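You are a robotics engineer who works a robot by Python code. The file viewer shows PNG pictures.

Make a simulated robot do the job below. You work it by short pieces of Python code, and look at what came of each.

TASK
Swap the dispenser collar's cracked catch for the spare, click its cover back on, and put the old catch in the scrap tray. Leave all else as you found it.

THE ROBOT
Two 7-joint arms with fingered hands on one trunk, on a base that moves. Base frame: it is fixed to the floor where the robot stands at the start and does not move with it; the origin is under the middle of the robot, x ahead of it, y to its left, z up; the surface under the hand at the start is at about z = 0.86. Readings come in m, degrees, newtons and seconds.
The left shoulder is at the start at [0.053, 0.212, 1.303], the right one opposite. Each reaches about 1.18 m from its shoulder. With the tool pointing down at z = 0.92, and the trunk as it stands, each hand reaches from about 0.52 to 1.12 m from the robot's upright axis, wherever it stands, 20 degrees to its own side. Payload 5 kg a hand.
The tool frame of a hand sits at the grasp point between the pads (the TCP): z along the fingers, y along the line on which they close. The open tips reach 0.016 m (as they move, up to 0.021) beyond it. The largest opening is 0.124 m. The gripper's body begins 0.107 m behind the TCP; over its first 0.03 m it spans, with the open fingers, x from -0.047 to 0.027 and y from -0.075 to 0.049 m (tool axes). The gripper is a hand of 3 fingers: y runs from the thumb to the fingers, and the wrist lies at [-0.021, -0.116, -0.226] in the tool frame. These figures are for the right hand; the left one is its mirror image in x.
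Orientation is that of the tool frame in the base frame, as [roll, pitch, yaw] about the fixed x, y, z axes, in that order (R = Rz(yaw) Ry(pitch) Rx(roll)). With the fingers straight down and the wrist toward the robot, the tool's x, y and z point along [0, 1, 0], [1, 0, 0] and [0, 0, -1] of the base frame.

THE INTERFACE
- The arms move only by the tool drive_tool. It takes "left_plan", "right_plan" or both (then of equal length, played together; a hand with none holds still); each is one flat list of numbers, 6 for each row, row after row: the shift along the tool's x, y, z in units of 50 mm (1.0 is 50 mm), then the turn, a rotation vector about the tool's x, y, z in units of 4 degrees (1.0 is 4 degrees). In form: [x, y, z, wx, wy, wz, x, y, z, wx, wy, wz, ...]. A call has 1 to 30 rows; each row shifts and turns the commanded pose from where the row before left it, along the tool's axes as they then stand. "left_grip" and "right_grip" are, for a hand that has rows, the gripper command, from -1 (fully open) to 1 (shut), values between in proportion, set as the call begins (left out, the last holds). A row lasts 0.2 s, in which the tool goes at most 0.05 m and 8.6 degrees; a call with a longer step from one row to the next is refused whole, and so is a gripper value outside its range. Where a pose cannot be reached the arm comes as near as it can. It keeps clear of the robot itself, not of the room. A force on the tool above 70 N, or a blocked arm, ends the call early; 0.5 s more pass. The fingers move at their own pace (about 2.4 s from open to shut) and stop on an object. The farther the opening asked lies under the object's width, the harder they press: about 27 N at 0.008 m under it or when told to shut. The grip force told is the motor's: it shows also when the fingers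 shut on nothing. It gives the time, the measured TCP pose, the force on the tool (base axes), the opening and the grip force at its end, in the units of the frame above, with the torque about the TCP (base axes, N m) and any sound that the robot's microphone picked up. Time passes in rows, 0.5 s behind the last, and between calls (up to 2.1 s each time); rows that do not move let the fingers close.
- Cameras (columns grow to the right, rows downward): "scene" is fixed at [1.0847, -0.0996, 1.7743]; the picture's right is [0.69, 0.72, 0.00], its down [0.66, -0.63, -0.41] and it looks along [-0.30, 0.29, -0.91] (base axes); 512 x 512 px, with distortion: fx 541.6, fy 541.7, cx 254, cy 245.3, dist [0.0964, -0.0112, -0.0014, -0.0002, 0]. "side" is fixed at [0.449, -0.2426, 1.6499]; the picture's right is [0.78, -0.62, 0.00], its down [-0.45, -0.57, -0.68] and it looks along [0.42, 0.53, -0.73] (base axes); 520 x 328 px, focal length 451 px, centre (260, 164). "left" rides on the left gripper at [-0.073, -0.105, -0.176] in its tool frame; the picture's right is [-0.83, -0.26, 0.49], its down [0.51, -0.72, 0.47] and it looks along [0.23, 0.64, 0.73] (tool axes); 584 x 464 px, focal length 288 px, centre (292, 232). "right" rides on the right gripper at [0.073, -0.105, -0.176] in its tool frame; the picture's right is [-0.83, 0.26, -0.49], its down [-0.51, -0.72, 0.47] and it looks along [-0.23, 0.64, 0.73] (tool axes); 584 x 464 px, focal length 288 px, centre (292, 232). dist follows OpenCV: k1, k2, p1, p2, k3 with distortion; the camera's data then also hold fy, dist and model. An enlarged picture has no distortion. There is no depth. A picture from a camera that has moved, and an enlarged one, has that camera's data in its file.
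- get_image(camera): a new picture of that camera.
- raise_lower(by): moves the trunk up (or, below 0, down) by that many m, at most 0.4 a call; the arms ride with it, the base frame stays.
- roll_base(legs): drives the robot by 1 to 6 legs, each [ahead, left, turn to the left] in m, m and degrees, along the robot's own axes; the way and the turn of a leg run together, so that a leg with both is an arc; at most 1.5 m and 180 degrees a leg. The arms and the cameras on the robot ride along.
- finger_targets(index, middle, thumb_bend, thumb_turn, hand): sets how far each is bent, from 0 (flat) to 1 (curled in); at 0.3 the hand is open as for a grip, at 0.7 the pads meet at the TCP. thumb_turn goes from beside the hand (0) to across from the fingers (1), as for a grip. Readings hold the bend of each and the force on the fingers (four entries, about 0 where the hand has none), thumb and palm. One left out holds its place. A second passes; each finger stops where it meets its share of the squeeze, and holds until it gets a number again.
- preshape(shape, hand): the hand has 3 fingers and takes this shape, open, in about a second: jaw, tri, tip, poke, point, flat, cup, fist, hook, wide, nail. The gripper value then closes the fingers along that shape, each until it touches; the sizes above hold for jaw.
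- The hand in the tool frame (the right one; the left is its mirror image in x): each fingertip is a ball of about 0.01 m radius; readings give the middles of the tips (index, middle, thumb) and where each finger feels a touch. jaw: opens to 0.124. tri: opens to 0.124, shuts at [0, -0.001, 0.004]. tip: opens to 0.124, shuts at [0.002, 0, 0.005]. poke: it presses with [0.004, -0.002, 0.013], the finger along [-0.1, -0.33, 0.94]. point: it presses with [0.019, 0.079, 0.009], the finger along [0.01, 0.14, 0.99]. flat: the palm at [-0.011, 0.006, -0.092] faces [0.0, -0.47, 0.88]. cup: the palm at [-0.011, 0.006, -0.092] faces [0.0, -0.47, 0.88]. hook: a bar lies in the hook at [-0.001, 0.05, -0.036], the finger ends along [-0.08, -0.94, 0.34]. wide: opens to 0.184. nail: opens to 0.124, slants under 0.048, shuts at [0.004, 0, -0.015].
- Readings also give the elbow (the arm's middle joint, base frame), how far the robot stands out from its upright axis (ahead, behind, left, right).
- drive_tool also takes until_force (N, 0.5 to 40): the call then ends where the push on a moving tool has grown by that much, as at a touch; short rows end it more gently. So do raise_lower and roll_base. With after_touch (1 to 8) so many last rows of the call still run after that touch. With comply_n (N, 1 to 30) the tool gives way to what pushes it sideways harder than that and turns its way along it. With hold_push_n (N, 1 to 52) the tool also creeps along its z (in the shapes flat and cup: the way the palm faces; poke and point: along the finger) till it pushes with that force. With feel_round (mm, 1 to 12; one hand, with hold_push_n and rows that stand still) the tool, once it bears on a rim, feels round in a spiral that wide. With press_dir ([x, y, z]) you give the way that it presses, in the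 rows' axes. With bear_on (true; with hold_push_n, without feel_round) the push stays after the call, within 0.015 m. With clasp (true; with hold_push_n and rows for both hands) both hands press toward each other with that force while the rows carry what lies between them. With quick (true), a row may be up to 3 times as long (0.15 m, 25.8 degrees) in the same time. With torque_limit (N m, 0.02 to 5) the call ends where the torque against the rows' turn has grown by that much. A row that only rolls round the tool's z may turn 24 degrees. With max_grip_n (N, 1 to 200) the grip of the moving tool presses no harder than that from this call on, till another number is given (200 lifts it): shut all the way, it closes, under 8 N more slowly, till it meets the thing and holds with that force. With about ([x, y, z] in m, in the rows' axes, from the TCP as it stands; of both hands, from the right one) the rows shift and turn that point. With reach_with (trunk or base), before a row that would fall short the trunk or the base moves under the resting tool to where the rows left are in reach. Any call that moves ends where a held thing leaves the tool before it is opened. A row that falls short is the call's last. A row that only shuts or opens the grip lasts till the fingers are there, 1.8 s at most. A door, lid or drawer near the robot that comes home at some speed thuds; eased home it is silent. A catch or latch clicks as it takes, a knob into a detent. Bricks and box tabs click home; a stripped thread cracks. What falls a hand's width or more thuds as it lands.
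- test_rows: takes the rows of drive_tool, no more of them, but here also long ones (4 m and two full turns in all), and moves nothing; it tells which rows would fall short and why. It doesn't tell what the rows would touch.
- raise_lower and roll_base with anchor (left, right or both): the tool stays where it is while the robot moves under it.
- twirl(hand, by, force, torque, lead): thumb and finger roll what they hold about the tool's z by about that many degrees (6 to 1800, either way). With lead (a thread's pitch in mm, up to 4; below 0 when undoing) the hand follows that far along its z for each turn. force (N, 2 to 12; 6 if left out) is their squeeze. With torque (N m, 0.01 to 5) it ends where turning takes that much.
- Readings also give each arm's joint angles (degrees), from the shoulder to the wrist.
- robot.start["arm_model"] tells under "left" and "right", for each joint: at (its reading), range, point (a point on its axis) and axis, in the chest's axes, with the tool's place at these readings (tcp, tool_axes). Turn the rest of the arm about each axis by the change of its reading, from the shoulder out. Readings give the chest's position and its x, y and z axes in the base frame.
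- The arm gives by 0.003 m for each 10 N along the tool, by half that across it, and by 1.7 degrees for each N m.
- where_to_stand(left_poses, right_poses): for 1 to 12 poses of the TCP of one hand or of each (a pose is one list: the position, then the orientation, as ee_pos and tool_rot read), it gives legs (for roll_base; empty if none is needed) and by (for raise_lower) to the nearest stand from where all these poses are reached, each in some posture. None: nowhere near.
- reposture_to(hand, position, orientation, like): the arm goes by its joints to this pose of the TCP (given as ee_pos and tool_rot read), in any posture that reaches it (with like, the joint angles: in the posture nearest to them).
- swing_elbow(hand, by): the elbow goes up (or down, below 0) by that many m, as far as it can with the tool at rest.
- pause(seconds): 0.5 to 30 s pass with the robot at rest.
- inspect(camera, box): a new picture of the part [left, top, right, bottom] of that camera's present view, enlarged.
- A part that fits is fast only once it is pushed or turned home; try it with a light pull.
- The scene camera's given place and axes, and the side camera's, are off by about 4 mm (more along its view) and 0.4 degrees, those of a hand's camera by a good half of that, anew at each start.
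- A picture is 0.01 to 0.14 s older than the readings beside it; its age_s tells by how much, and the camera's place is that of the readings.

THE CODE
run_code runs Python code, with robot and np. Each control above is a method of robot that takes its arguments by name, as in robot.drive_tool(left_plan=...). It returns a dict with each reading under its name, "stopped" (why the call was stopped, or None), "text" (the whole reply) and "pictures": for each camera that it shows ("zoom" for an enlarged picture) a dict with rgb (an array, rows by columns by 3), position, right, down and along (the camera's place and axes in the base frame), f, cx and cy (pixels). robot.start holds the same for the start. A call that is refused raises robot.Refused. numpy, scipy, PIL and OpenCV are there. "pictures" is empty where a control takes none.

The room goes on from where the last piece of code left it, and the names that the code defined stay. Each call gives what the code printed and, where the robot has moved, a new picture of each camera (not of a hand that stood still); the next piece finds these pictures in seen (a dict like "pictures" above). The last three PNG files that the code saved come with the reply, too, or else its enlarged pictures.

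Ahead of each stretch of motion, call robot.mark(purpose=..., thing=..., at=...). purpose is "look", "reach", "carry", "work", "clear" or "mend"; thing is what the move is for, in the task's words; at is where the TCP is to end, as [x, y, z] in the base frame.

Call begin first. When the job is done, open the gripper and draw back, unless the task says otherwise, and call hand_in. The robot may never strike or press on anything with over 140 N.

Request:
begin()

```text
The code runs in /workdir/runs/start0.
t: 0.0
left_ee_pos: [0.6149, 0.4134, 1.0583]
left_tool_rot: [-179.9, 0.0, 90.1]
left_wrist_force: [0.0, -1.0, 0.2]
left_ft_torque: [-0.01, -0.04, -0.02]
left_width: 0.1234
left_grip_force: 0.1
left_shape: jaw
left_bend: [0.3, 0.3, 0.3, 0.97]
left_finger forces: [0.1, 0.0, 0.0, 0.1, 0.1, 0.1]
left_fingertips: [[-0.0092, 0.0716, 0.0038], [0.0155, 0.0713, 0.0051], [-0.0003, -0.072, 0.0018]]
left_joint angles: [39.5, 37.9, 10.5, 123.5, 40.6, -104.2, 13.1]
left_elbow: [0.2061, 0.5121, 0.9619]
right_ee_pos: [0.6951, -0.1536, 1.1191]
right_tool_rot: [179.9, 0.0, 90.0]
right_wrist_force: [-0.4, 0.9, 0.2]
right_ft_torque: [-0.02, -0.01, 0.0]
right_width: 0.1234
right_grip_force: 0.1
right_shape: jaw
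right_bend: [0.3, 0.3, 0.3, 0.97]
right_finger forces: [0.1, 0.1, 0.0, 0.0, 0.0, 0.0]
right_fingertips: [[0.0092, 0.0706, 0.0032], [-0.0158, 0.0714, 0.005], [-0.0007, -0.0713, 0.0016]]
right_joint angles: [74.2, 37.1, -37.9, 119.1, 40.7, -104.8, 48.2]
right_elbow: [0.3861, -0.4832, 1.0875]
trunk travel left (down, up): [-0.491, 0.072]
robot x, y, heading: [-0.0007, -0.0029, 0.2]
stands out: [0.791, 0.26, 0.599, 0.576]
chest position: [0.0345, -0.0004, 1.3097]
chest axes: [[0.9349, 0.0, -0.355], [0.0, 1.0, 0.0], [0.355, 0.0, 0.9349]]
at 0 s; pictures: scene, right, left, side
```

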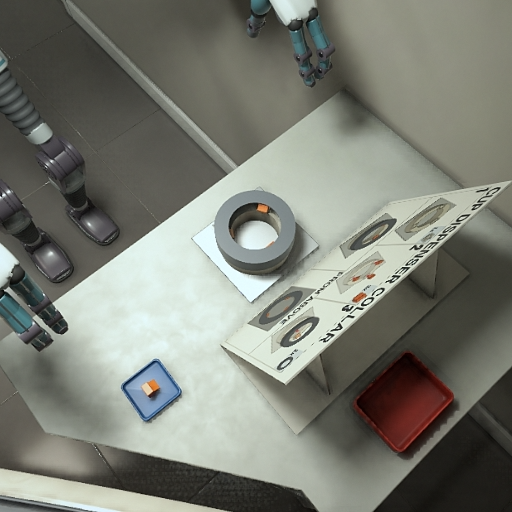

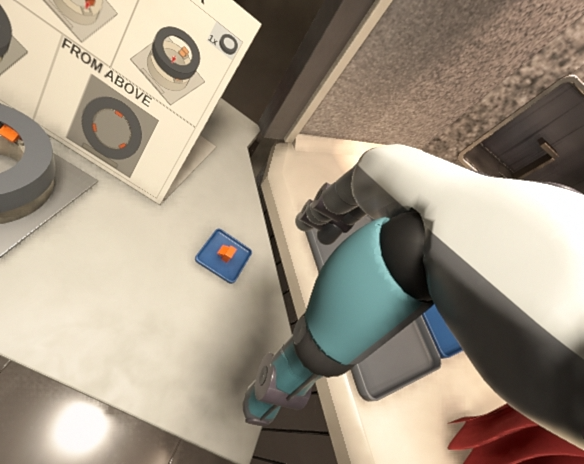

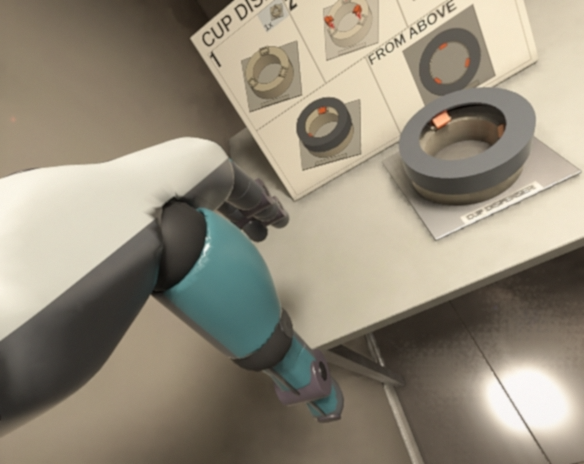

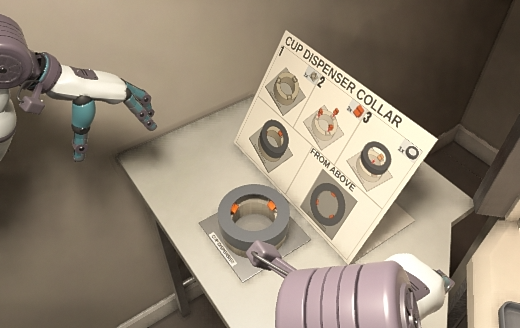

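```python
from PIL import Image
import cv2
def save(p,name):
    Image.fromarray(np.asarray(p['rgb']).astype(np.uint8)).save(name)
def zoom(cam,box,name):
    r=robot.inspect(camera=cam,box=box)
    p=r['pictures']['zoom']; save(p,name); print(name,p['rgb'].shape,{k:v for k,v in p.items() if k!='rgb'})
    return p
z1=zoom('side',[230,20,440,270],'a.png')
z2=zoom('side',[190,165,320,290],'b.png')
z3=zoom('scene',[185,175,325,315],'c.png')
print(robot.start.keys())
```

```text
a.png (328, 520, 3) {'position': array([ 0.449 , -0.2426,  1.6499]), 'right': array([ 0.7846, -0.62  ,  0.    ]), 'down': array([-0.4541, -0.5746, -0.6809]), 'along': array([ 0.4222,  0.5342, -0.7324]), 'f': 591.2, 'cx': 178.9, 'cy': 188.9, 'age_s': 0.029}
b.png (328, 520, 3) {'position': array([ 0.449 , -0.2426,  1.6499]), 'right': array([ 0.7846, -0.62  ,  0.    ]), 'down': array([-0.4541, -0.5746, -0.6809]), 'along': array([ 0.4222,  0.5342, -0.7324]), 'f': 1182.3, 'cx': 273.1, 'cy': -2.6, 'age_s': 0.029}
c.png (512, 512, 3) {'position': array([ 1.0847, -0.0996,  1.7743]), 'right': array([0.694, 0.72 , 0.   ]), 'down': array([ 0.6555, -0.6318, -0.4138]), 'along': array([-0.2979,  0.2872, -0.9104]), 'f': 1983.0, 'cx': 252.3, 'cy': 256.9, 'age_s': 0.025}
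dict_keys(['stopped', 'text', 't', 'left_ee_pos', 'left_tool_rot', 'left_wrist_force', 'left_ft_torque', 'left_width', 'left_grip_force', 'left_shape', 'left_bend', 'left_finger forces', 'left_fingertips', 'left_joint angles', 'left_elbow', 'right_ee_pos', 'right_tool_rot', 'right_wrist_force', 'right_ft_torque', 'right_width', 'right_grip_force', 'right_shape', 'right_bend', 'right_finger forces', 'right_fingertips', 'right_joint angles', 'right_elbow', 'trunk travel left (down, up)', 'robot x, y, heading', 'stands out', 'chest position', 'chest axes', 'pictures', 'arm_model'])
at 0 s; pictures: a.png, b.png, c.png
```

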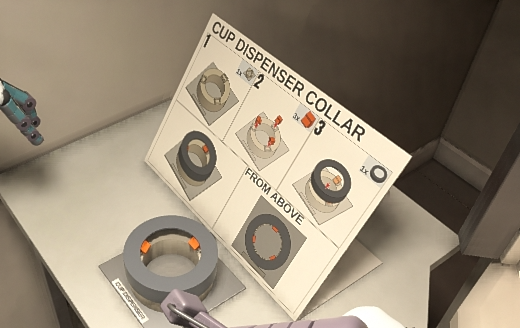

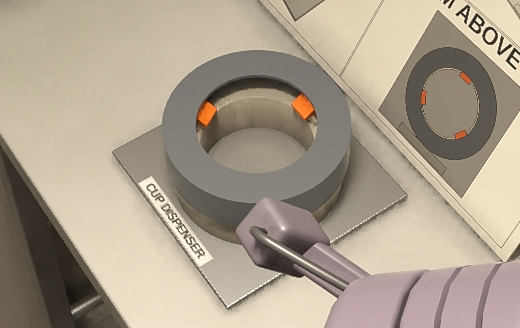

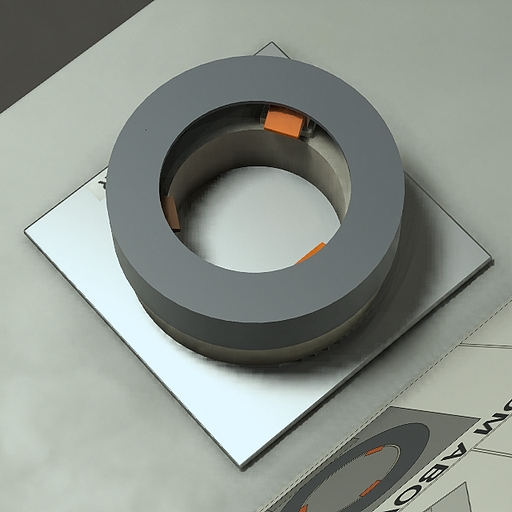

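```python
z=zoom('side',[258,60,345,115],'a.png')
z=zoom('side',[290,95,377,150],'b.png')
z=zoom('side',[335,135,422,190],'c.png')
```

```text
a.png (328, 520, 3) {'position': array([ 0.449 , -0.2426,  1.6499]), 'right': array([ 0.7846, -0.62  ,  0.    ]), 'down': array([-0.4541, -0.5746, -0.6809]), 'along': array([ 0.4222,  0.5342, -0.7324]), 'f': 2687.1, 'cx': 12.5, 'cy': 620.2, 'age_s': 0.029}
b.png (328, 520, 3) {'position': array([ 0.449 , -0.2426,  1.6499]), 'right': array([ 0.7846, -0.62  ,  0.    ]), 'down': array([-0.4541, -0.5746, -0.6809]), 'along': array([ 0.4222,  0.5342, -0.7324]), 'f': 2687.1, 'cx': -178.3, 'cy': 411.5, 'age_s': 0.029}
c.png (328, 520, 3) {'position': array([ 0.449 , -0.2426,  1.6499]), 'right': array([ 0.7846, -0.62  ,  0.    ]), 'down': array([-0.4541, -0.5746, -0.6809]), 'along': array([ 0.4222,  0.5342, -0.7324]), 'f': 2687.1, 'cx': -446.7, 'cy': 172.9, 'age_s': 0.029}
at 0 s; pictures: a.png, b.png, c.png
```

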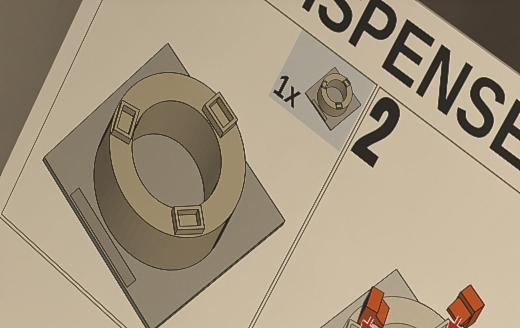

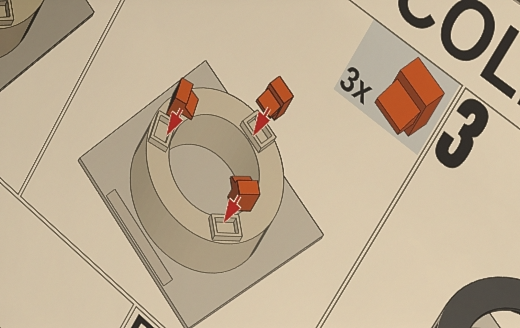

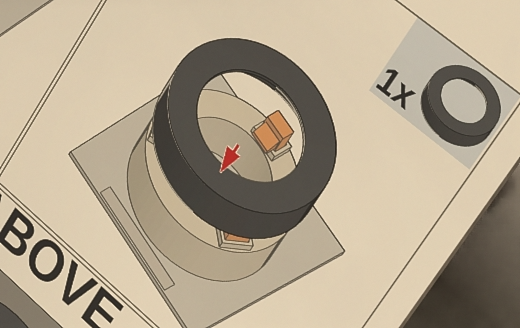

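```python
z=zoom('scene',[110,347,195,432],'a.png')
z=zoom('right',[180,215,277,292],'b.png')
z=zoom('left',[390,75,560,225],'c.png')
```

```text
a.png (512, 512, 3) {'position': array([ 1.0847, -0.0996,  1.7743]), 'right': array([0.694, 0.72 , 0.   ]), 'down': array([ 0.6555, -0.6318, -0.4138]), 'along': array([-0.2979,  0.2872, -0.9104]), 'f': 3290.0, 'cx': 866.5, 'cy': -611.1, 'age_s': 0.025}
b.png (464, 584, 3) {'position': array([ 0.5898, -0.0796,  1.2951]), 'right': array([ 0.264 , -0.8295,  0.4922]), 'down': array([-0.7205, -0.5088, -0.4711]), 'along': array([ 0.6412, -0.2303, -0.7321]), 'f': 1736.9, 'cx': 674.3, 'cy': 102.6, 'age_s': 0.027}
c.png (464, 584, 3) {'position': array([0.5098, 0.3428, 1.2347]), 'right': array([-0.2625, -0.8306, -0.4912]), 'down': array([-0.7225,  0.5065, -0.4705]), 'along': array([ 0.6396,  0.2315, -0.7331]), 'f': 892.4, 'cx': -274.1, 'cy': 485.7, 'age_s': 0.028}
at 0 s; pictures: a.png, b.png, c.png
```

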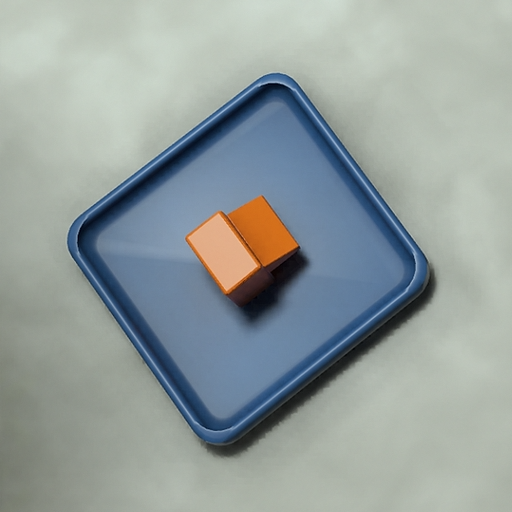

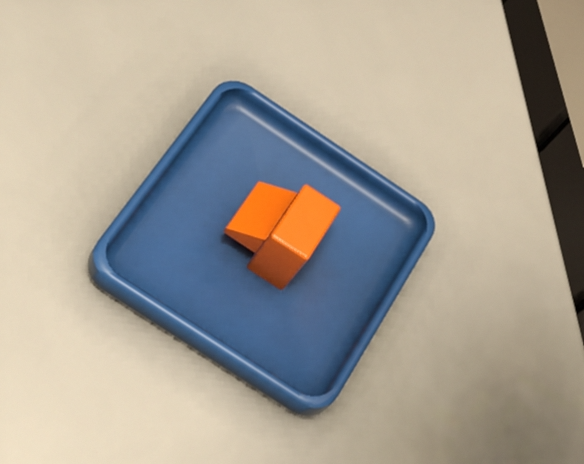

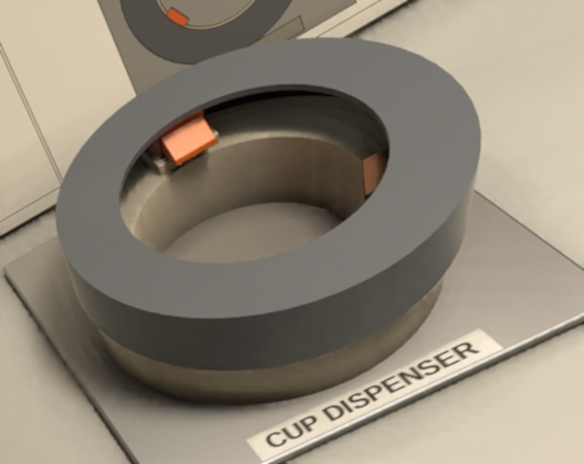

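```python
z=zoom('scene',[212,188,298,274],'a.png')
z=zoom('right',[0,90,97,167],'b.png')
z=zoom('left',[420,95,517,172],'c.png')
```

```text
a.png (512, 512, 3) {'position': array([ 1.0847, -0.0996,  1.7743]), 'right': array([0.694, 0.72 , 0.   ]), 'down': array([ 0.6555, -0.6318, -0.4138]), 'along': array([-0.2979,  0.2872, -0.9104]), 'f': 3226.8, 'cx': 249.7, 'cy': 340.8, 'age_s': 0.025}
b.png (464, 584, 3) {'position': array([ 0.5898, -0.0796,  1.2951]), 'right': array([ 0.264 , -0.8295,  0.4922]), 'down': array([-0.7205, -0.5088, -0.4711]), 'along': array([ 0.6412, -0.2303, -0.7321]), 'f': 1736.9, 'cx': 1758.0, 'cy': 855.1, 'age_s': 0.027}
c.png (464, 584, 3) {'position': array([0.5098, 0.3428, 1.2347]), 'right': array([-0.2625, -0.8306, -0.4912]), 'down': array([-0.7225,  0.5065, -0.4705]), 'along': array([ 0.6396,  0.2315, -0.7331]), 'f': 1736.9, 'cx': -770.6, 'cy': 825.0, 'age_s': 0.028}
at 0 s; pictures: a.png, b.png, c.png
```

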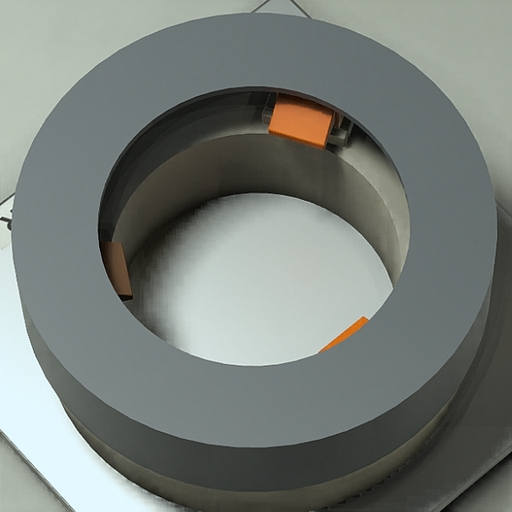

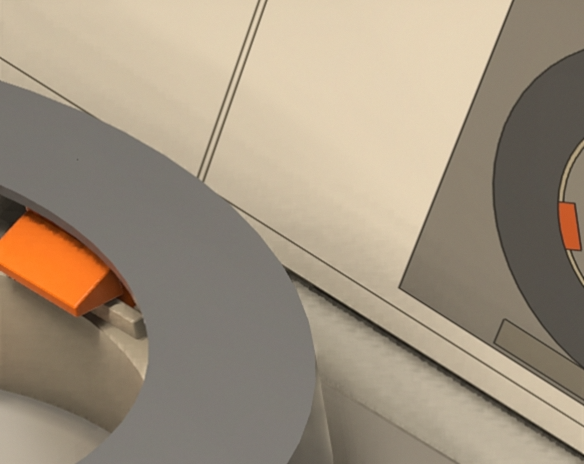

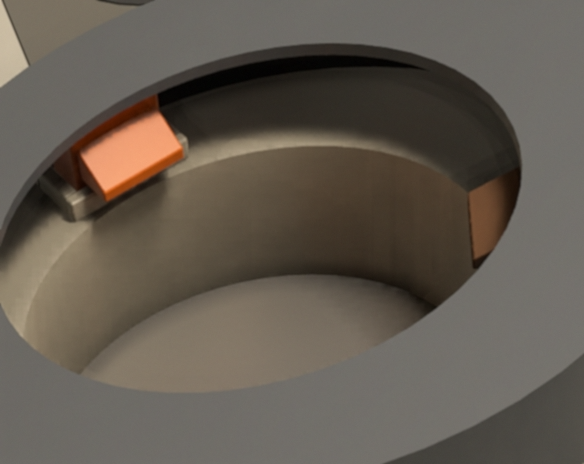

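```python
z=zoom('right',[65,70,185,170],'a.png')
z=zoom('side',[230,115,317,175],'b.png')
z=zoom('scene',[340,340,470,470],'c.png')
```

```text
a.png (464, 584, 3) {'position': array([ 0.5898, -0.0796,  1.2951]), 'right': array([ 0.264 , -0.8295,  0.4922]), 'down': array([-0.7205, -0.5088, -0.4711]), 'along': array([ 0.6412, -0.2303, -0.7321]), 'f': 1338.6, 'cx': 1066.9, 'cy': 751.7, 'age_s': 0.027}
b.png (328, 520, 3) {'position': array([ 0.449 , -0.2426,  1.6499]), 'right': array([ 0.7846, -0.62  ,  0.    ]), 'down': array([-0.4541, -0.5746, -0.6809]), 'along': array([ 0.4222,  0.5342, -0.7324]), 'f': 2463.2, 'cx': 186.2, 'cy': 267.9, 'age_s': 0.029}
c.png (512, 512, 3) {'position': array([ 1.0847, -0.0996,  1.7743]), 'right': array([0.694, 0.72 , 0.   ]), 'down': array([ 0.6555, -0.6318, -0.4138]), 'along': array([-0.2979,  0.2872, -0.9104]), 'f': 2168.6, 'cx': -338.9, 'cy': -373.5, 'age_s': 0.025}
at 0 s; pictures: a.png, b.png, c.png
```

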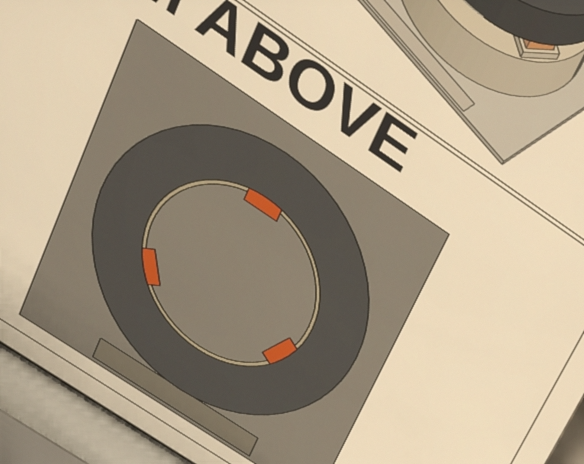

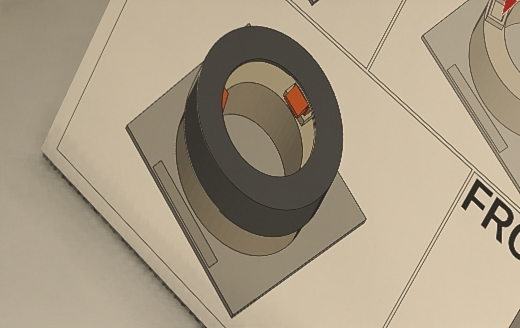

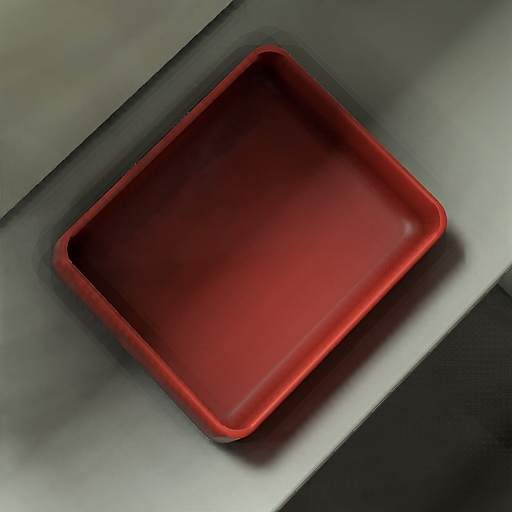

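```python
from scipy.optimize import least_squares
from scipy.spatial.transform import Rotation as Rot
def ray(p,u,v):
    d=np.array(p['along'])+np.array(p['right'])*(u-p['cx'])/p['f']+np.array(p['down'])*(v-p['cy'])/p['f']
    return np.array(p['position']),d/np.linalg.norm(d)
def atz(p,u,v,z):
    o,d=ray(p,u,v); return o+d*(z-o[2])/d[2]
def proj(p,X):
    X=np.atleast_2d(X)-np.array(p['position'])
    w=X@np.array(p['along'])
    return np.stack([X@np.array(p['right'])/w*p['f']+p['cx'],X@np.array(p['down'])/w*p['f']+p['cy']],1)
def tri(obs):
    A=np.zeros((3,3));b=np.zeros(3)
    for p,u,v in obs:
        o,d=ray(p,u,v);M=np.eye(3)-np.outer(d,d);A+=M;b+=M@o
    X=np.linalg.solve(A,b)
    return X,[round(float(np.linalg.norm((np.eye(3)-np.outer(*(2*[ray(p,u,v)[1]])))@(X-ray(p,u,v)[0]))),4) for p,u,v in obs]
def Z(cam,box):
    return robot.inspect(camera=cam,box=box)['pictures']['zoom']
sc=Z('scene',[185,175,325,315]); sd=Z('side',[190,165,320,290]); lf=Z('left',[390,75,560,225])
np.set_printoptions(precision=4,suppress=True)
print('plate near-right',tri([(sc,24,231),(sd,227,306)]))
print('plate far-right',tri([(sc,240,467),(sd,407,196)]))
print('plate far-left',tri([(sc,493,260),(lf,5,272)]))
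print('plate near-left',tri([(sc,273,41),(sd,112,152)]))
# circles
def fitc(obs,x0):
    def res(x):
        r=[]
        for p,pts,k in obs:
            for u,v in pts:
                X=atz(p,u,v,x[2]); r.append(np.hypot(X[0]-x[0],X[1]-x[1])-x[3+k])
        return r
    s=least_squares(res,x0); return s.x,np.abs(s.fun).max()
obs=[(sc,[(256,56),(106,190),(405,190),(256,322)],0),(sc,[(256,101),(159,187),(351,187),(256,272)],1),
(sd,[(257,50),(162,128),(351,122),(250,203)],0),(sd,[(257,75),(195,125),(318,122),(256,174)],1)]
print(fitc(obs,[.75,.2,.93,.07,.045]))
obs2=obs+[(lf,[(340,38),(57,215),(481,135),(200,318)],0),(lf,[(305,85),(120,205),(390,148),(215,263)],1)]
print(fitc(obs2,[.75,.2,.93,.07,.045]))
sp=Z('scene',[110,347,195,432]); rp=Z('right',[180,215,277,292])
print('spare top', [tri([(sp,*a),(rp,*b)]) for a,b in [((186,238),(271,236)),((222,211),(246,236))][:0]])
for a,b in [((186,238),(306,259)),((225,294),(340,206)),((261,265),(305,185)),((221,211),(271,236)),((263,195),(224,232)),((299,247),(259,181))]:
    print(a,tri([(sp,*a),(rp,*b)]))
```

```text
plate near-right (array([0.6895, 0.1175, 0.8482]), [0.0004, 0.0004])
plate far-right (array([0.8598, 0.1073, 0.8493]), [0.0023, 0.0023])
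plate far-left (array([0.8691, 0.2729, 0.8568]), [0.0039, 0.0039])
plate near-left (array([0.6982, 0.288 , 0.8496]), [0.0009, 0.0009])
(array([0.7786, 0.1966, 0.9189, 0.0722, 0.0467]), np.float64(0.0017494173550446773))
(array([0.7778, 0.1906, 0.9276, 0.072 , 0.0465]), np.float64(0.006412511574981808))
spare top []
(186, 238) (array([ 0.8421, -0.1249,  0.8694]), [0.0033, 0.0033])
(225, 294) (array([ 0.8614, -0.1265,  0.8714]), [0.0031, 0.0031])
(261, 265) (array([ 0.8621, -0.1149,  0.8708]), [0.0033, 0.0033])
(221, 211) (array([ 0.8431, -0.1134,  0.8693]), [0.0032, 0.0032])
(263, 195) (array([ 0.8444, -0.1025,  0.8565]), [0.0032, 0.0032])
(299, 247) (array([ 0.8629, -0.1041,  0.8594]), [0.0029, 0.0029])
at 0 s; pictures: 019_zoom.png, 020_zoom.png, 021_zoom.png
```

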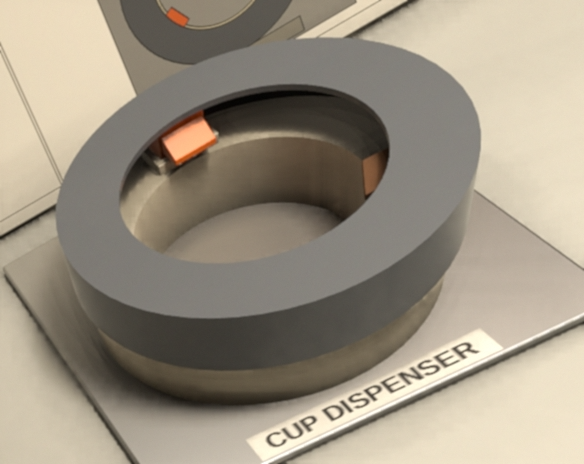

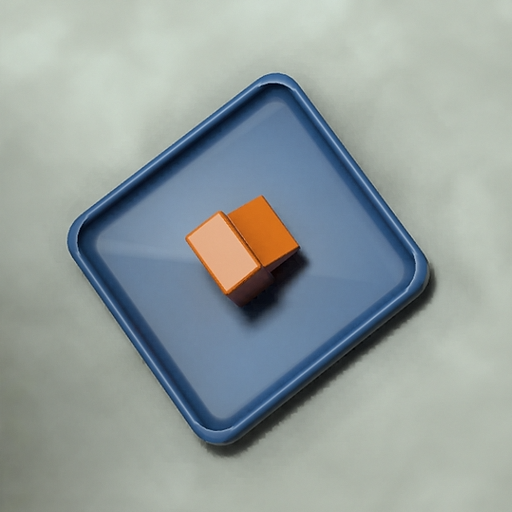

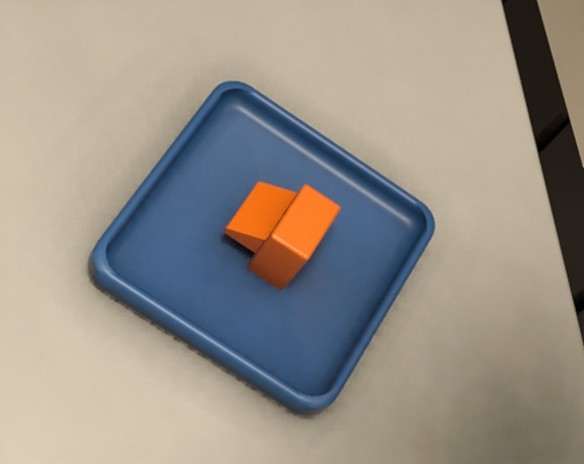

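```python
P0={c:robot.get_image(camera=c)['pictures'][c] for c in ['scene','side','left','right']}
for c in P0: print(c,{k:v for k,v in P0[c].items() if k!='rgb'})
scF=Z('scene',[0,0,512,512]); print({k:v for k,v in scF.items() if k!='rgb'})
def up(p,name,s=2):
    im=cv2.resize(np.asarray(p['rgb']).astype(np.uint8),None,fx=s,fy=s,interpolation=cv2.INTER_CUBIC); Image.fromarray(im).save(name)
up(scF,'a.png'); up(P0['side'],'b.png'); up(P0['right'],'c.png')
```

```text
scene {'position': array([ 1.0847, -0.0996,  1.7743]), 'right': array([0.694, 0.72 , 0.   ]), 'down': array([ 0.6555, -0.6318, -0.4138]), 'along': array([-0.2979,  0.2872, -0.9104]), 'f': 541.6, 'cx': 254.0, 'cy': 245.3, 'fy': 541.7, 'dist': array([ 0.0964, -0.0112, -0.0014, -0.0002,  0.    ]), 'model': 'radial', 'age_s': 0.025}
side {'position': array([ 0.449 , -0.2426,  1.6499]), 'right': array([ 0.7846, -0.62  ,  0.    ]), 'down': array([-0.4541, -0.5746, -0.6809]), 'along': array([ 0.4222,  0.5342, -0.7324]), 'f': 450.6, 'cx': 260.0, 'cy': 164.0, 'age_s': 0.029}
left {'position': array([0.5098, 0.3428, 1.2347]), 'right': array([-0.2625, -0.8306, -0.4912]), 'down': array([-0.7225,  0.5065, -0.4705]), 'along': array([ 0.6396,  0.2315, -0.7331]), 'f': 288.5, 'cx': 292.0, 'cy': 232.0, 'age_s': 0.028}
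right {'position': array([ 0.5898, -0.0796,  1.2951]), 'right': array([ 0.264 , -0.8295,  0.4922]), 'down': array([-0.7205, -0.5088, -0.4711]), 'along': array([ 0.6412, -0.2303, -0.7321]), 'f': 288.5, 'cx': 292.0, 'cy': 232.0, 'age_s': 0.027}
{'position': array([ 1.0847, -0.0996,  1.7743]), 'right': array([0.694, 0.72 , 0.   ]), 'down': array([ 0.6555, -0.6318, -0.4138]), 'along': array([-0.2979,  0.2872, -0.9104]), 'f': 552.5, 'cx': 253.9, 'cy': 245.2, 'age_s': 0.025}
at 0 s; pictures: a.png, b.png, c.png
```

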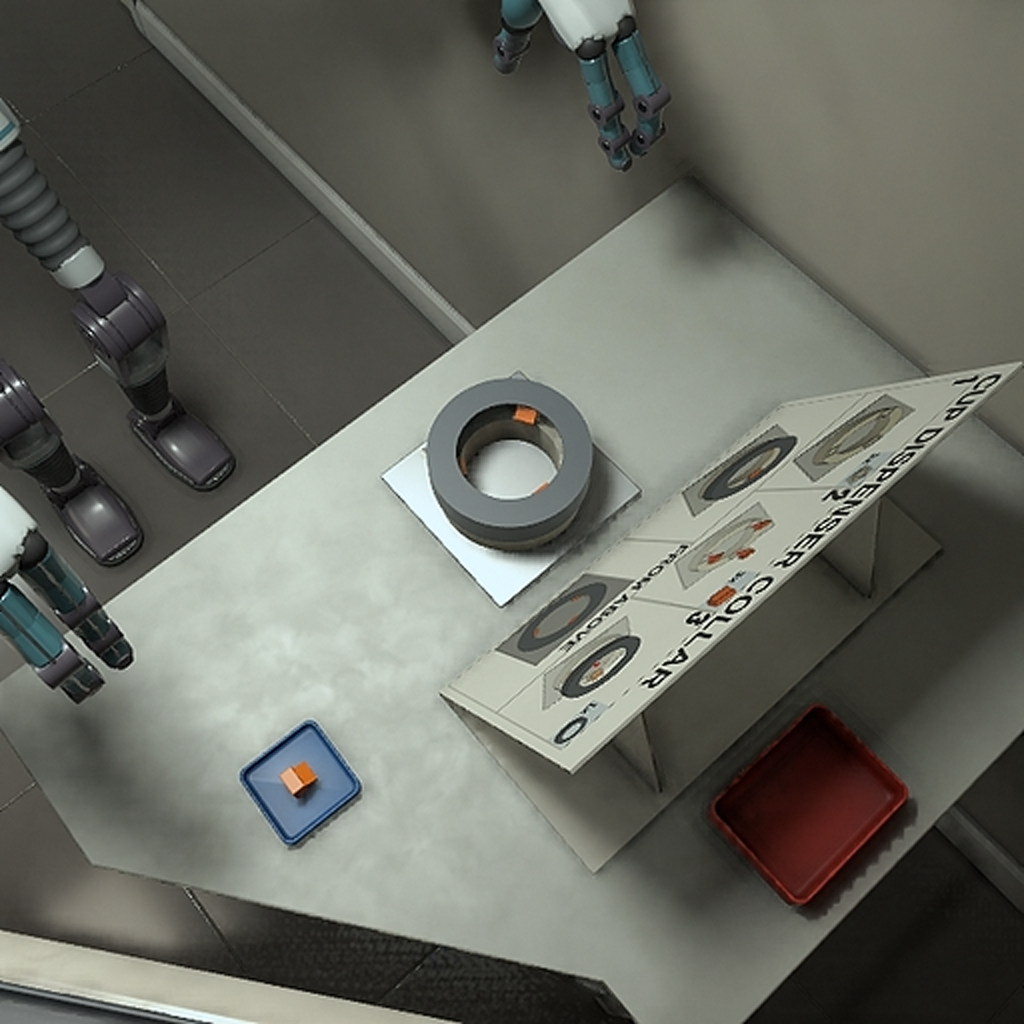

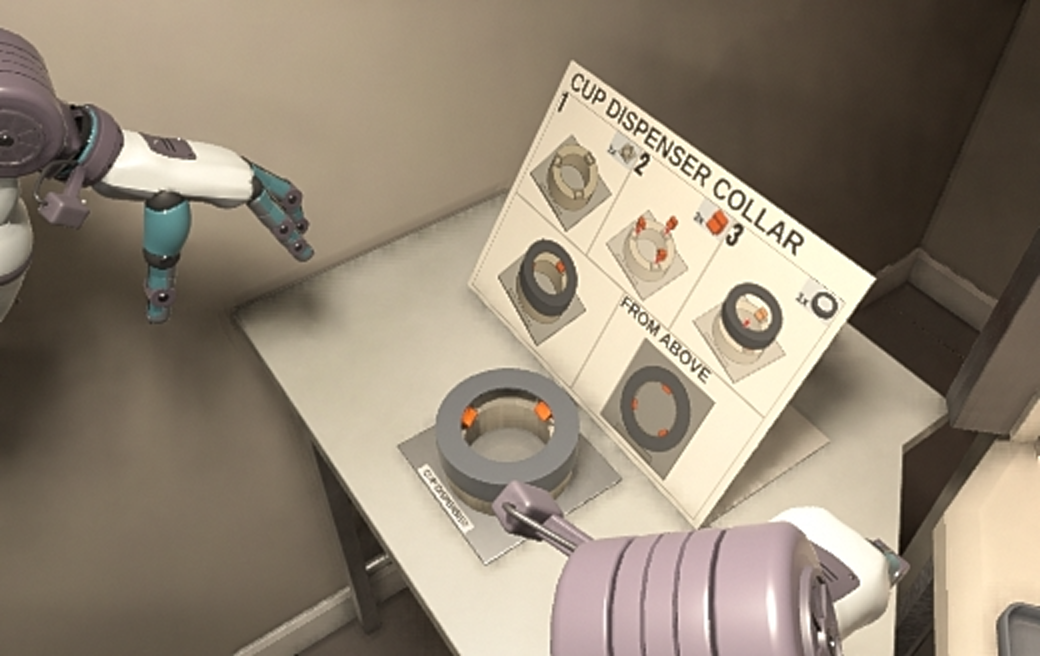

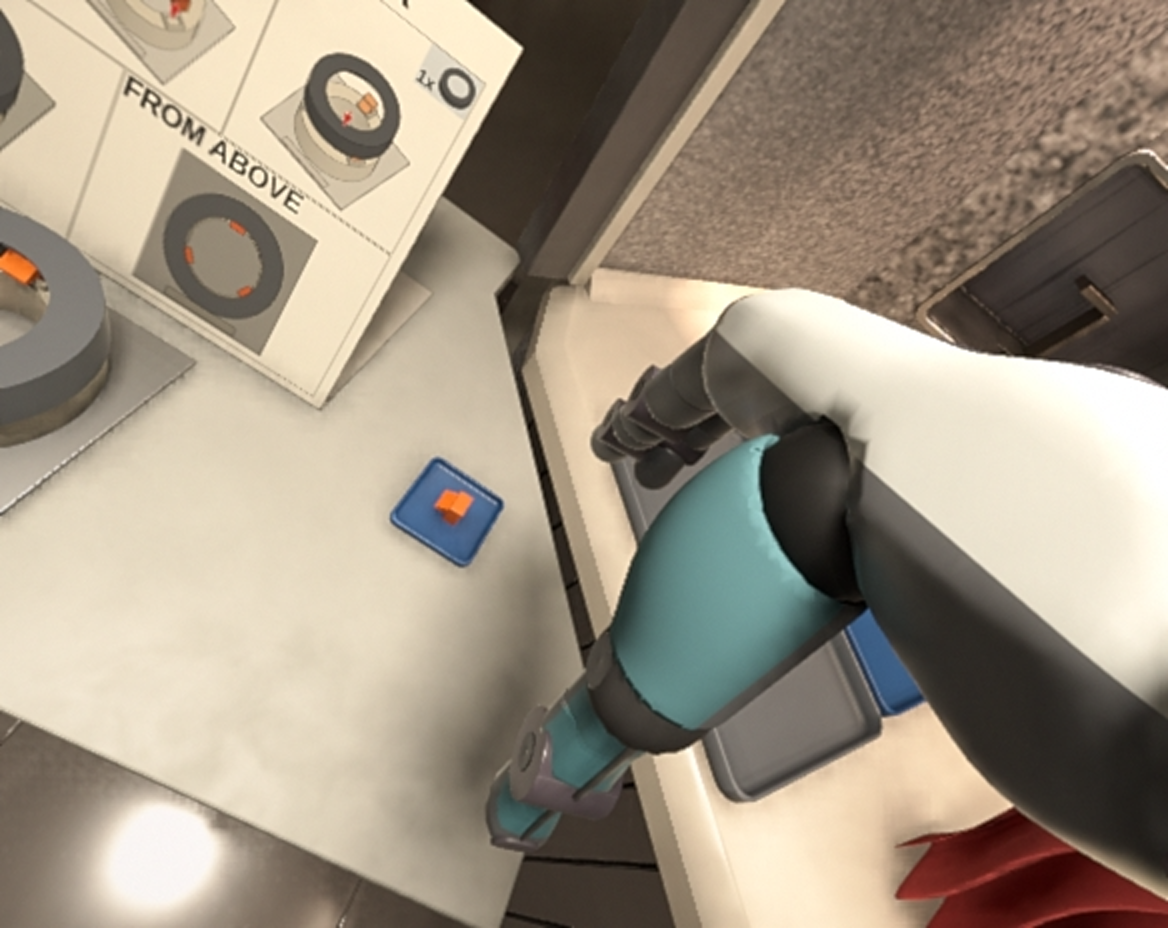

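```python
sdF=P0['side']; rF=P0['right']; lF=P0['left']
h=lambda u,v:(u/2,v/2)
print('board BR',tri([(scF,*h(441,694)),(sdF,*h(696,527)),(rF,*h(320,407))]))
print('board TR',tri([(scF,*h(573,772)),(sdF,*h(876,278)),(rF,*h(523,48))]))
print('board TL',tri([(scF,*h(1021,363)),(sdF,*h(572,61)),(lF,191,37)]))
print('board BL',tri([(scF,*h(777,406)),(sdF,*h(468,286)),(lF,294,198)]))
print('foot R',tri([(scF,*h(595,871)),(sdF,*h(829,440)),(rF,*h(430,292))]))
print('table NL',tri([(scF,*h(692,172)),(sdF,*h(233,313))]))
for n,uv in [('tray',(818,705)),('tray',(712,815)),('tray',(798,905)),('tray',(908,793))]:
    print(n,atz(scF,*h(*uv),0.875))
for uv in [(0,680),(95,864),(600,980),(635,1024),(740,1024),(1024,725),(943,551)]:
    print('table',atz(scF,*h(*uv),0.846))
a=Z('right',[330,250,490,410]); save(a,'a.png')
a=Z('scene',[345,345,431,431]); save(a,'b.png')
up(lF,'c.png')
```

```text
board BR (array([0.8797, 0.0183, 0.8491]), [0.0015, 0.0013, 0.0002])
board TR (array([1.0271, 0.0061, 1.1218]), [0.0026, 0.0041, 0.0018])
board TL (array([1.046 , 0.4213, 1.1261]), [0.0007, 0.0025, 0.0018])
board BL (array([0.8992, 0.4307, 0.8633]), [0.0006, 0.0034, 0.0039])
foot R (array([1.0703, 0.0071, 0.8514]), [0.0041, 0.0049, 0.0013])
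table NL (array([0.6498, 0.5902, 0.8436]), [0.0029, 0.0029])
tray [1.1067 0.2332 0.875 ]
tray [1.1047 0.1049 0.875 ]
tray [1.1947 0.1023 0.875 ]
tray [1.2015 0.2298 0.875 ]
table [ 0.6076 -0.2435  0.846 ]
table [ 0.7881 -0.2723  0.846 ]
table [ 1.1275 -0.0424  0.846 ]
table [ 1.1671 -0.0453  0.846 ]
table [1.2222 0.0119 0.846 ]
table [1.2386 0.3555 0.846 ]
table [1.096  0.4338 0.846 ]
at 0 s; pictures: a.png, b.png, c.png
```

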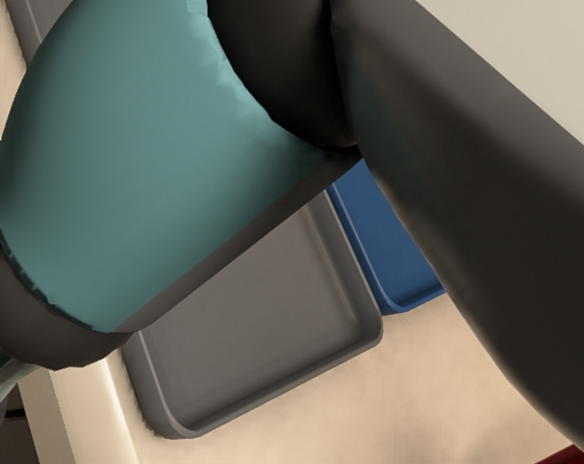

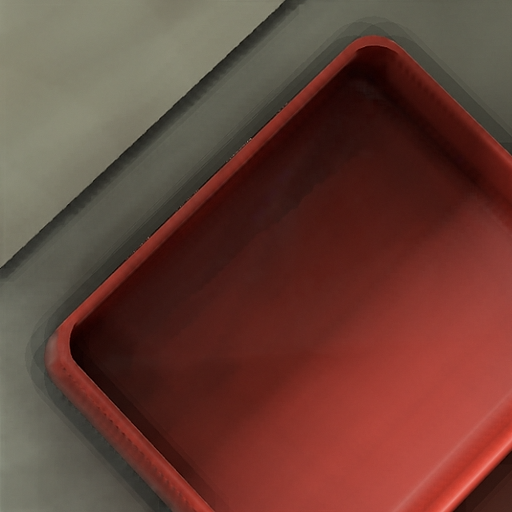

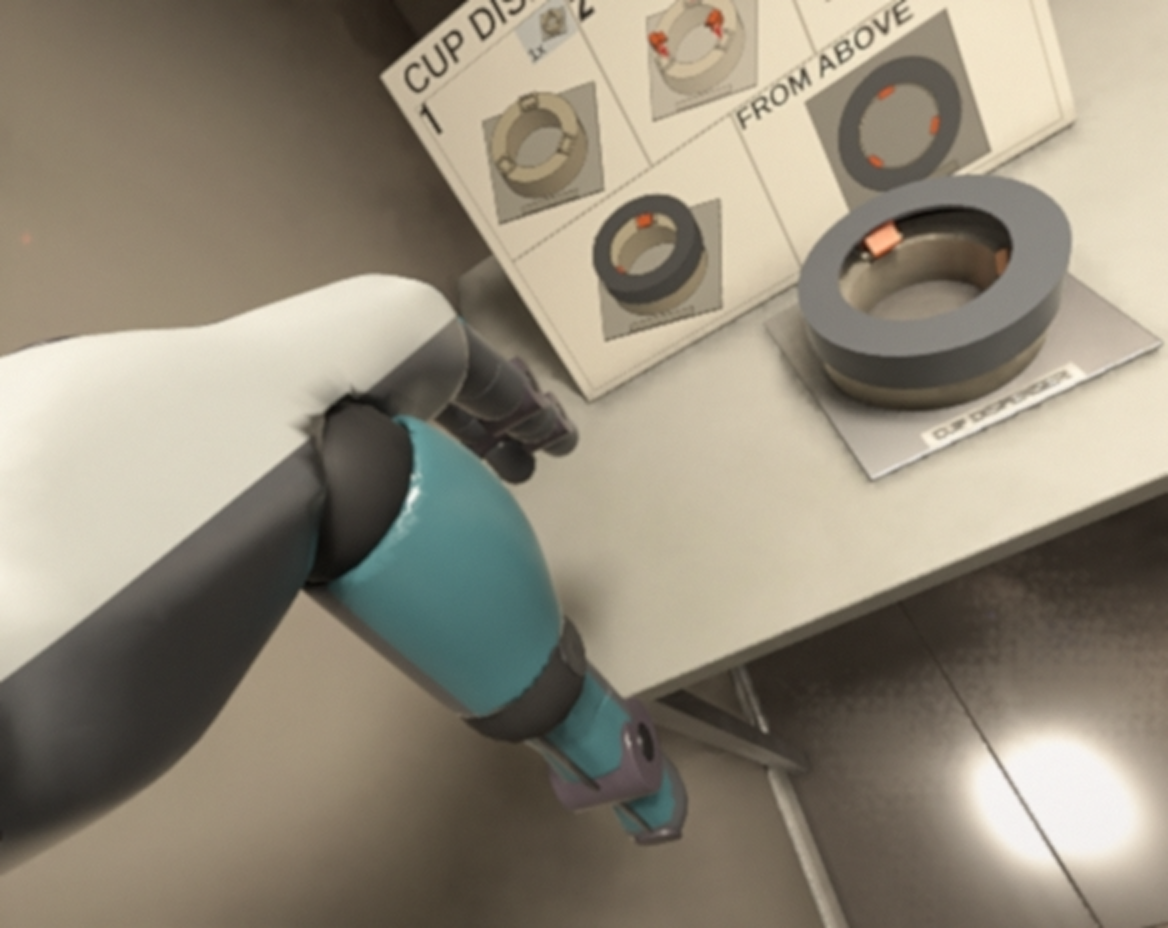

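```python
a=Z('side',[400,130,520,328]); save(a,'a.png'); sa=a
b=Z('right',[220,0,420,220]); save(b,'b.png'); rb=b
print(tri([(rF,*h(575,283)),(sdF,*h(1012,440))]))
print(tri([(rF,*h(530,275)),(sdF,*h(935,432))]))
print(tri([(rF,*h(519,258)),(sdF,*h(946,405))]))
print(tri([(rF,*h(497,297)),(sdF,*h(905,452)),(scF,*h(600,980))]))
import pprint; pprint.pprint(robot.start['arm_model'])
```

```text
(array([ 1.2098, -0.1224,  0.8686]), [0.0016, 0.0016])
(array([ 1.125 , -0.0725,  0.9019]), [0.0021, 0.0021])
(array([ 1.2111, -0.0481,  0.8516]), [0.0007, 0.0007])
(array([ 1.1281, -0.0503,  0.8464]), [0.0029, 0.0072, 0.0079])
{'left': {'at': [39.45, 37.91, 10.49, 123.53, 40.62, -104.19, 13.14],
          'axis': [[0.0, -1.0, 0.0],
                   [0.7721, 0.0, 0.6355],
                   [-0.5014, -0.6144, 0.6092],
                   [0.5244, -0.7758, -0.3508],
                   [-0.2967, 0.2197, -0.9294],
                   [-0.1215, -0.974, -0.1915],
                   [-0.8456, 0.0005, 0.5338]],
          'point': [[0.02, 0.1279, 0.0],
                    [0.02, 0.2117, 0.0],
                    [0.0919, 0.2999, -0.0874],
                    [0.2846, 0.5108, -0.2659],
                    [0.3551, 0.501, -0.1387],
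                    [0.4442, 0.435, 0.1404],
                    [0.4907, 0.435, 0.111]],
          'range': [[-66.0, 170.0],
                    [-23.0, 147.0],
                    [-147.0, 147.0],
                    [2.0, 144.0],
                    [-164.0, 164.0],
                    [-115.0, 115.0],
                    [-172.0, 172.0]],
          'slides': [False, False, False, False, False, False, False],
          'tcp': [0.6324, 0.4135, -0.0295],
          'tool_axes': [[0.0001, 1.0, -0.0008],
                        [0.9352, 0.0002, 0.3541],
                        [0.3541, -0.0008, -0.9352]]},
 'right': {'at': [74.18, 37.1, -37.88, 119.06, 40.67, -104.82, 48.24],
           'axis': [[0.0, -1.0, 0.0],
                    [-0.2726, 0.0, -0.9621],
                    [0.7674, -0.6032, -0.2175],
                    [-0.2907, -0.6295, 0.7206],
                    [0.1269, 0.721, 0.6812],
                    [0.3976, -0.6661, 0.631],
                    [0.846, -0.0001, -0.5331]],
           'point': [[0.02, -0.128, 0.0],
                     [0.02, -0.2117, 0.0],
                     [0.1301, -0.2983, -0.0312],
                     [0.4076, -0.4827, -0.0804],
                     [0.4596, -0.3912, 0.0205],
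                     [0.4977, -0.1747, 0.2251],
                     [0.5443, -0.1747, 0.1957]],
           'range': [[-66.0, 170.0],
                     [-23.0, 147.0],
                     [-147.0, 147.0],
                     [2.0, 144.0],
                     [-164.0, 164.0],
                     [-115.0, 115.0],
                     [-172.0, 172.0]],
           'slides': [False, False, False, False, False, False, False],
           'tcp': [0.686, -0.1534, 0.0553],
           'tool_axes': [[0.0001, 1.0, 0.0001],
                         [0.9349, -0.0002, 0.3549],
                         [0.3549, 0.0001, -0.9349]]}}
at 0 s; pictures: a.png, b.png
```

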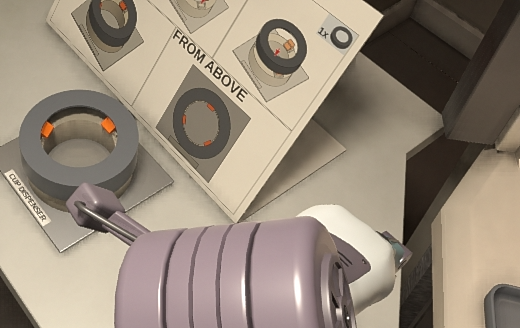

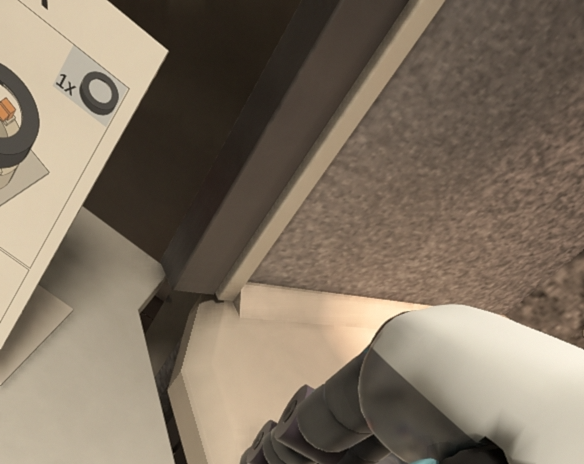

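```python
import copy
def corr(p,e):
    # e: 6 mount errors in camera axes (m, rad)
    M=np.stack([p['right'],p['down'],p['along']],1).astype(float)
    U,_,Vt=np.linalg.svd(M); M=U@Vt
    M2=M@Rot.from_rotvec(e[3:]).as_matrix()
    q=dict(p); q['position']=np.array(p['position'])+M@e[:3]; q['right'],q['down'],q['along']=M2.T
    return q
CAMS=['scene','side','left','right']
SIG={'scene':[.003,.003,.005,.005,.005,.005],'side':[.003,.003,.005,.005,.005,.005],'left':[.0018,.0018,.003,.003,.003,.003],'right':[.0018,.0018,.003,.003,.003,.003]}
PTS={} # name -> list of (cam,p,u,v,sigma px)
def add(n,cam,p,u,v,s=1.2): PTS.setdefault(n,[]).append((cam,p,u,v,s))
add('pNR','scene',sc,24,231);add('pNR','side',sd,227,306);add('pNR','left',lF,581,171.5,.7)
add('pFR','scene',sc,240,467);add('pFR','side',sd,407,196);add('pFR','right',rF,97,180.5,.7)
add('pFL','scene',sc,493,260);add('pFL','left',lf,5,272)
add('pNL','scene',sc,273,41);add('pNL','side',sd,112,152);add('pNL','left',lF,435.5,238,.7)
for n,l in [('bBR',[('scene',scF,441,694),('side',sdF,696,527),('right',rF,320,407),('left',lF,1074,123)]),('bTR',[('scene',scF,573,772),('side',sdF,876,278),('right',rF,523,48)]),
 ('bTL',[('scene',scF,1021,363),('side',sdF,572,61),('left',lF,382,74)]),('bBL',[('side',sdF,468,286),('left',lF,588,398)]),('foot',[('scene',scF,595,871),('side',sdF,829,440),('right',rF,430,292)])]:
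    for c,p,u,v in l: add(n,c,p,u/2,v/2,1.0)
for i,(a,b) in enumerate([((186,238),(306,259)),((225,294),(340,206)),((261,265),(305,185)),((221,211),(271,236)),((263,195),(224,232)),((299,247),(259,181))]):
    add('s%d'%i,'scene',sp,*a,2);add('s%d'%i,'right',rp,*b,2)
def edge_pts(p,c,r,n=72,w=7,thr=8):
    g=cv2.GaussianBlur(np.asarray(p['rgb']).astype(np.float32),(0,0),0.8)
    from scipy.ndimage import map_coordinates as mc
    out=[]
    for t in np.linspace(0,2*np.pi,n,endpoint=False):
        X=lambda t:np.array([c[0]+r*np.cos(t),c[1]+r*np.sin(t),c[2]])
        u=proj(p,X(t))[0];tg=proj(p,X(t+.01))[0]-u;nn=np.array([tg[1],-tg[0]]);nn/=np.linalg.norm(nn)
        s=np.arange(-w,w+.01,.25);q=u[None]+s[:,None]*nn
        if q.min()<2 or q[:,0].max()>g.shape[1]-2 or q[:,1].max()>g.shape[0]-2: continue
        val=np.stack([mc(g[...,k],[q[:,1]-.5,q[:,0]-.5],order=1) for k in range(3)],1)
        d=np.linalg.norm(val[4:]-val[:-4],axis=1);i=d.argmax()
        if d[i]>thr and 0<i<len(d)-1: out.append(q[i+2])
    return np.array(out)
CIR=[] # (name,cam,p,pts,sigma)
CINIT={'cover':[.778,.195,.921,.072,.0467]}
def BA(verbose=True):
    names=[n for n in PTS if len(PTS[n])>1]
    x0=[0]*24
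    for n in names: x0+=list(tri([(p,u,v) for c,p,u,v,s in PTS[n]])[0])
    off={}
    for k in CINIT: off[k]=len(x0); x0+=list(CINIT[k])
    def res(x):
        E={c:x[6*i:6*i+6] for i,c in enumerate(CAMS)}
        cache={}
        def cp(c,p):
            if id(p) not in cache: cache[id(p)]=corr(p,E[c])
            return cache[id(p)]
        r=[E[c]/SIG[c] for c in CAMS]
        for j,n in enumerate(names):
            for c,p,u,v,s in PTS[n]: r.append((proj(cp(c,p),x[24+3*j:27+3*j])[0]-[u,v])/s)
        for (k,ri),c,p,pts,s in CIR:
            q=cp(c,p);y=x[off[k]:off[k]+len(CINIT[k])]
            d=q['along'][None]+q['right'][None]*(pts[:,:1]-q['cx'])/q['f']+q['down'][None]*(pts[:,1:]-q['cy'])/q['f']
            X=q['position']+d*((y[2]-q['position'][2])/d[:,2])[:,None]
            r.append((np.hypot(X[:,0]-y[0],X[:,1]-y[1])-y[3+ri])/s)
        return np.concatenate(r)
    s=least_squares(res,np.array(x0,float),loss='soft_l1',x_scale=0.001)
    x=s.x
    global ERR,XP,CV
    ERR={c:x[6*i:6*i+6] for i,c in enumerate(CAMS)};XP={n:x[24+3*j:27+3*j] for j,n in enumerate(names)}
    CV={k:x[off[k]:off[k]+len(CINIT[k])] for k in CINIT}
    if verbose:
        print('rms',np.sqrt(np.mean(s.fun**2)))
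        for c in CAMS: print(c,ERR[c][:3]*1000,np.degrees(ERR[c][3:]))
        for n in XP: print(n,XP[n])
        print(CV)
for c,p,po,pi in [('scene',sc,obs2[0][1],obs2[1][1]),('side',sd,obs2[2][1],obs2[3][1]),('left',lf,obs2[4][1],obs2[5][1])]:
    CIR+= [(('cover',0),c,p,np.array(po,float),.0006),(('cover',1),c,p,np.array(pi,float),.0006)]
BA(False)
CIR=[]
for c,p in [('scene',sc),('side',sd),('left',lf)]:
    for k in (0,1):
        CIR.append((('cover',k),c,p,edge_pts(corr(p,ERR[c]),CV['cover'][:3],CV['cover'][3+k],w=4),.0008))
BA()
def overlay(p,cam,curves,name,s=2):
    q=corr(p,ERR[cam]); im=cv2.resize(np.asarray(p['rgb']).astype(np.uint8),None,fx=s,fy=s,interpolation=cv2.INTER_CUBIC)
    for X in curves:
        for u,v in proj(q,X): cv2.circle(im,(int(u*s),int(v*s)),1,(0,255,0),-1)
    Image.fromarray(im).save(name)
def circ(c,r,z=None,n=72):
    t=np.linspace(0,2*np.pi,n,endpoint=False);return np.stack([c[0]+r*np.cos(t),c[1]+r*np.sin(t),np.full(n,c[2] if z is None else z)],1)
cv_=CV['cover']
cs=[circ(cv_,cv_[3]),circ(cv_,cv_[4]),circ(cv_,cv_[3],cv_[2]-.03)]
overlay(lf,'left',cs,'a.png');overlay(sc,'scene',cs,'b.png')
for uv in [(135,15),(470,330)]: print('wall',atz(corr(scF,ERR['scene']),*h(*uv),0.08))
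```

```text
rms 0.49653645007771247
scene [-0.8378 -2.2396 -5.5433] [ 0.3039 -0.5893  0.4677]
side [-0.5728 -0.0694  1.0663] [ 0.1397 -0.1948  0.0043]
left [ 0.6034 -0.121  -0.3668] [ 0.0418  0.0156 -0.0692]
right [-0.3017 -0.4474  2.9401] [0.01   0.0301 0.0284]
pNR [0.6822 0.1114 0.8681]
pFR [0.85   0.1025 0.8664]
pFL [0.8598 0.2706 0.8646]
pNL [0.6918 0.279  0.8701]
bBR [0.8691 0.0139 0.8658]
bTR [1.0186 0.0044 1.126 ]
bTL [1.0392 0.4194 1.129 ]
bBL [0.8938 0.4309 0.8695]
foot [1.0581 0.0042 0.8645]
s0 [ 0.8328 -0.1263  0.8866]
s1 [ 0.8518 -0.128   0.8877]
s2 [ 0.8525 -0.1166  0.8872]
s3 [ 0.8338 -0.1152  0.8866]
s4 [ 0.8351 -0.1046  0.8744]
s5 [ 0.8532 -0.1062  0.8764]
{'cover': array([0.7708, 0.1905, 0.9349, 0.0714, 0.0458])}
wall [-0.8474  0.6389  0.08  ]
wall [0.2282 0.6042 0.08  ]
at 0 s; pictures: a.png, b.png
```

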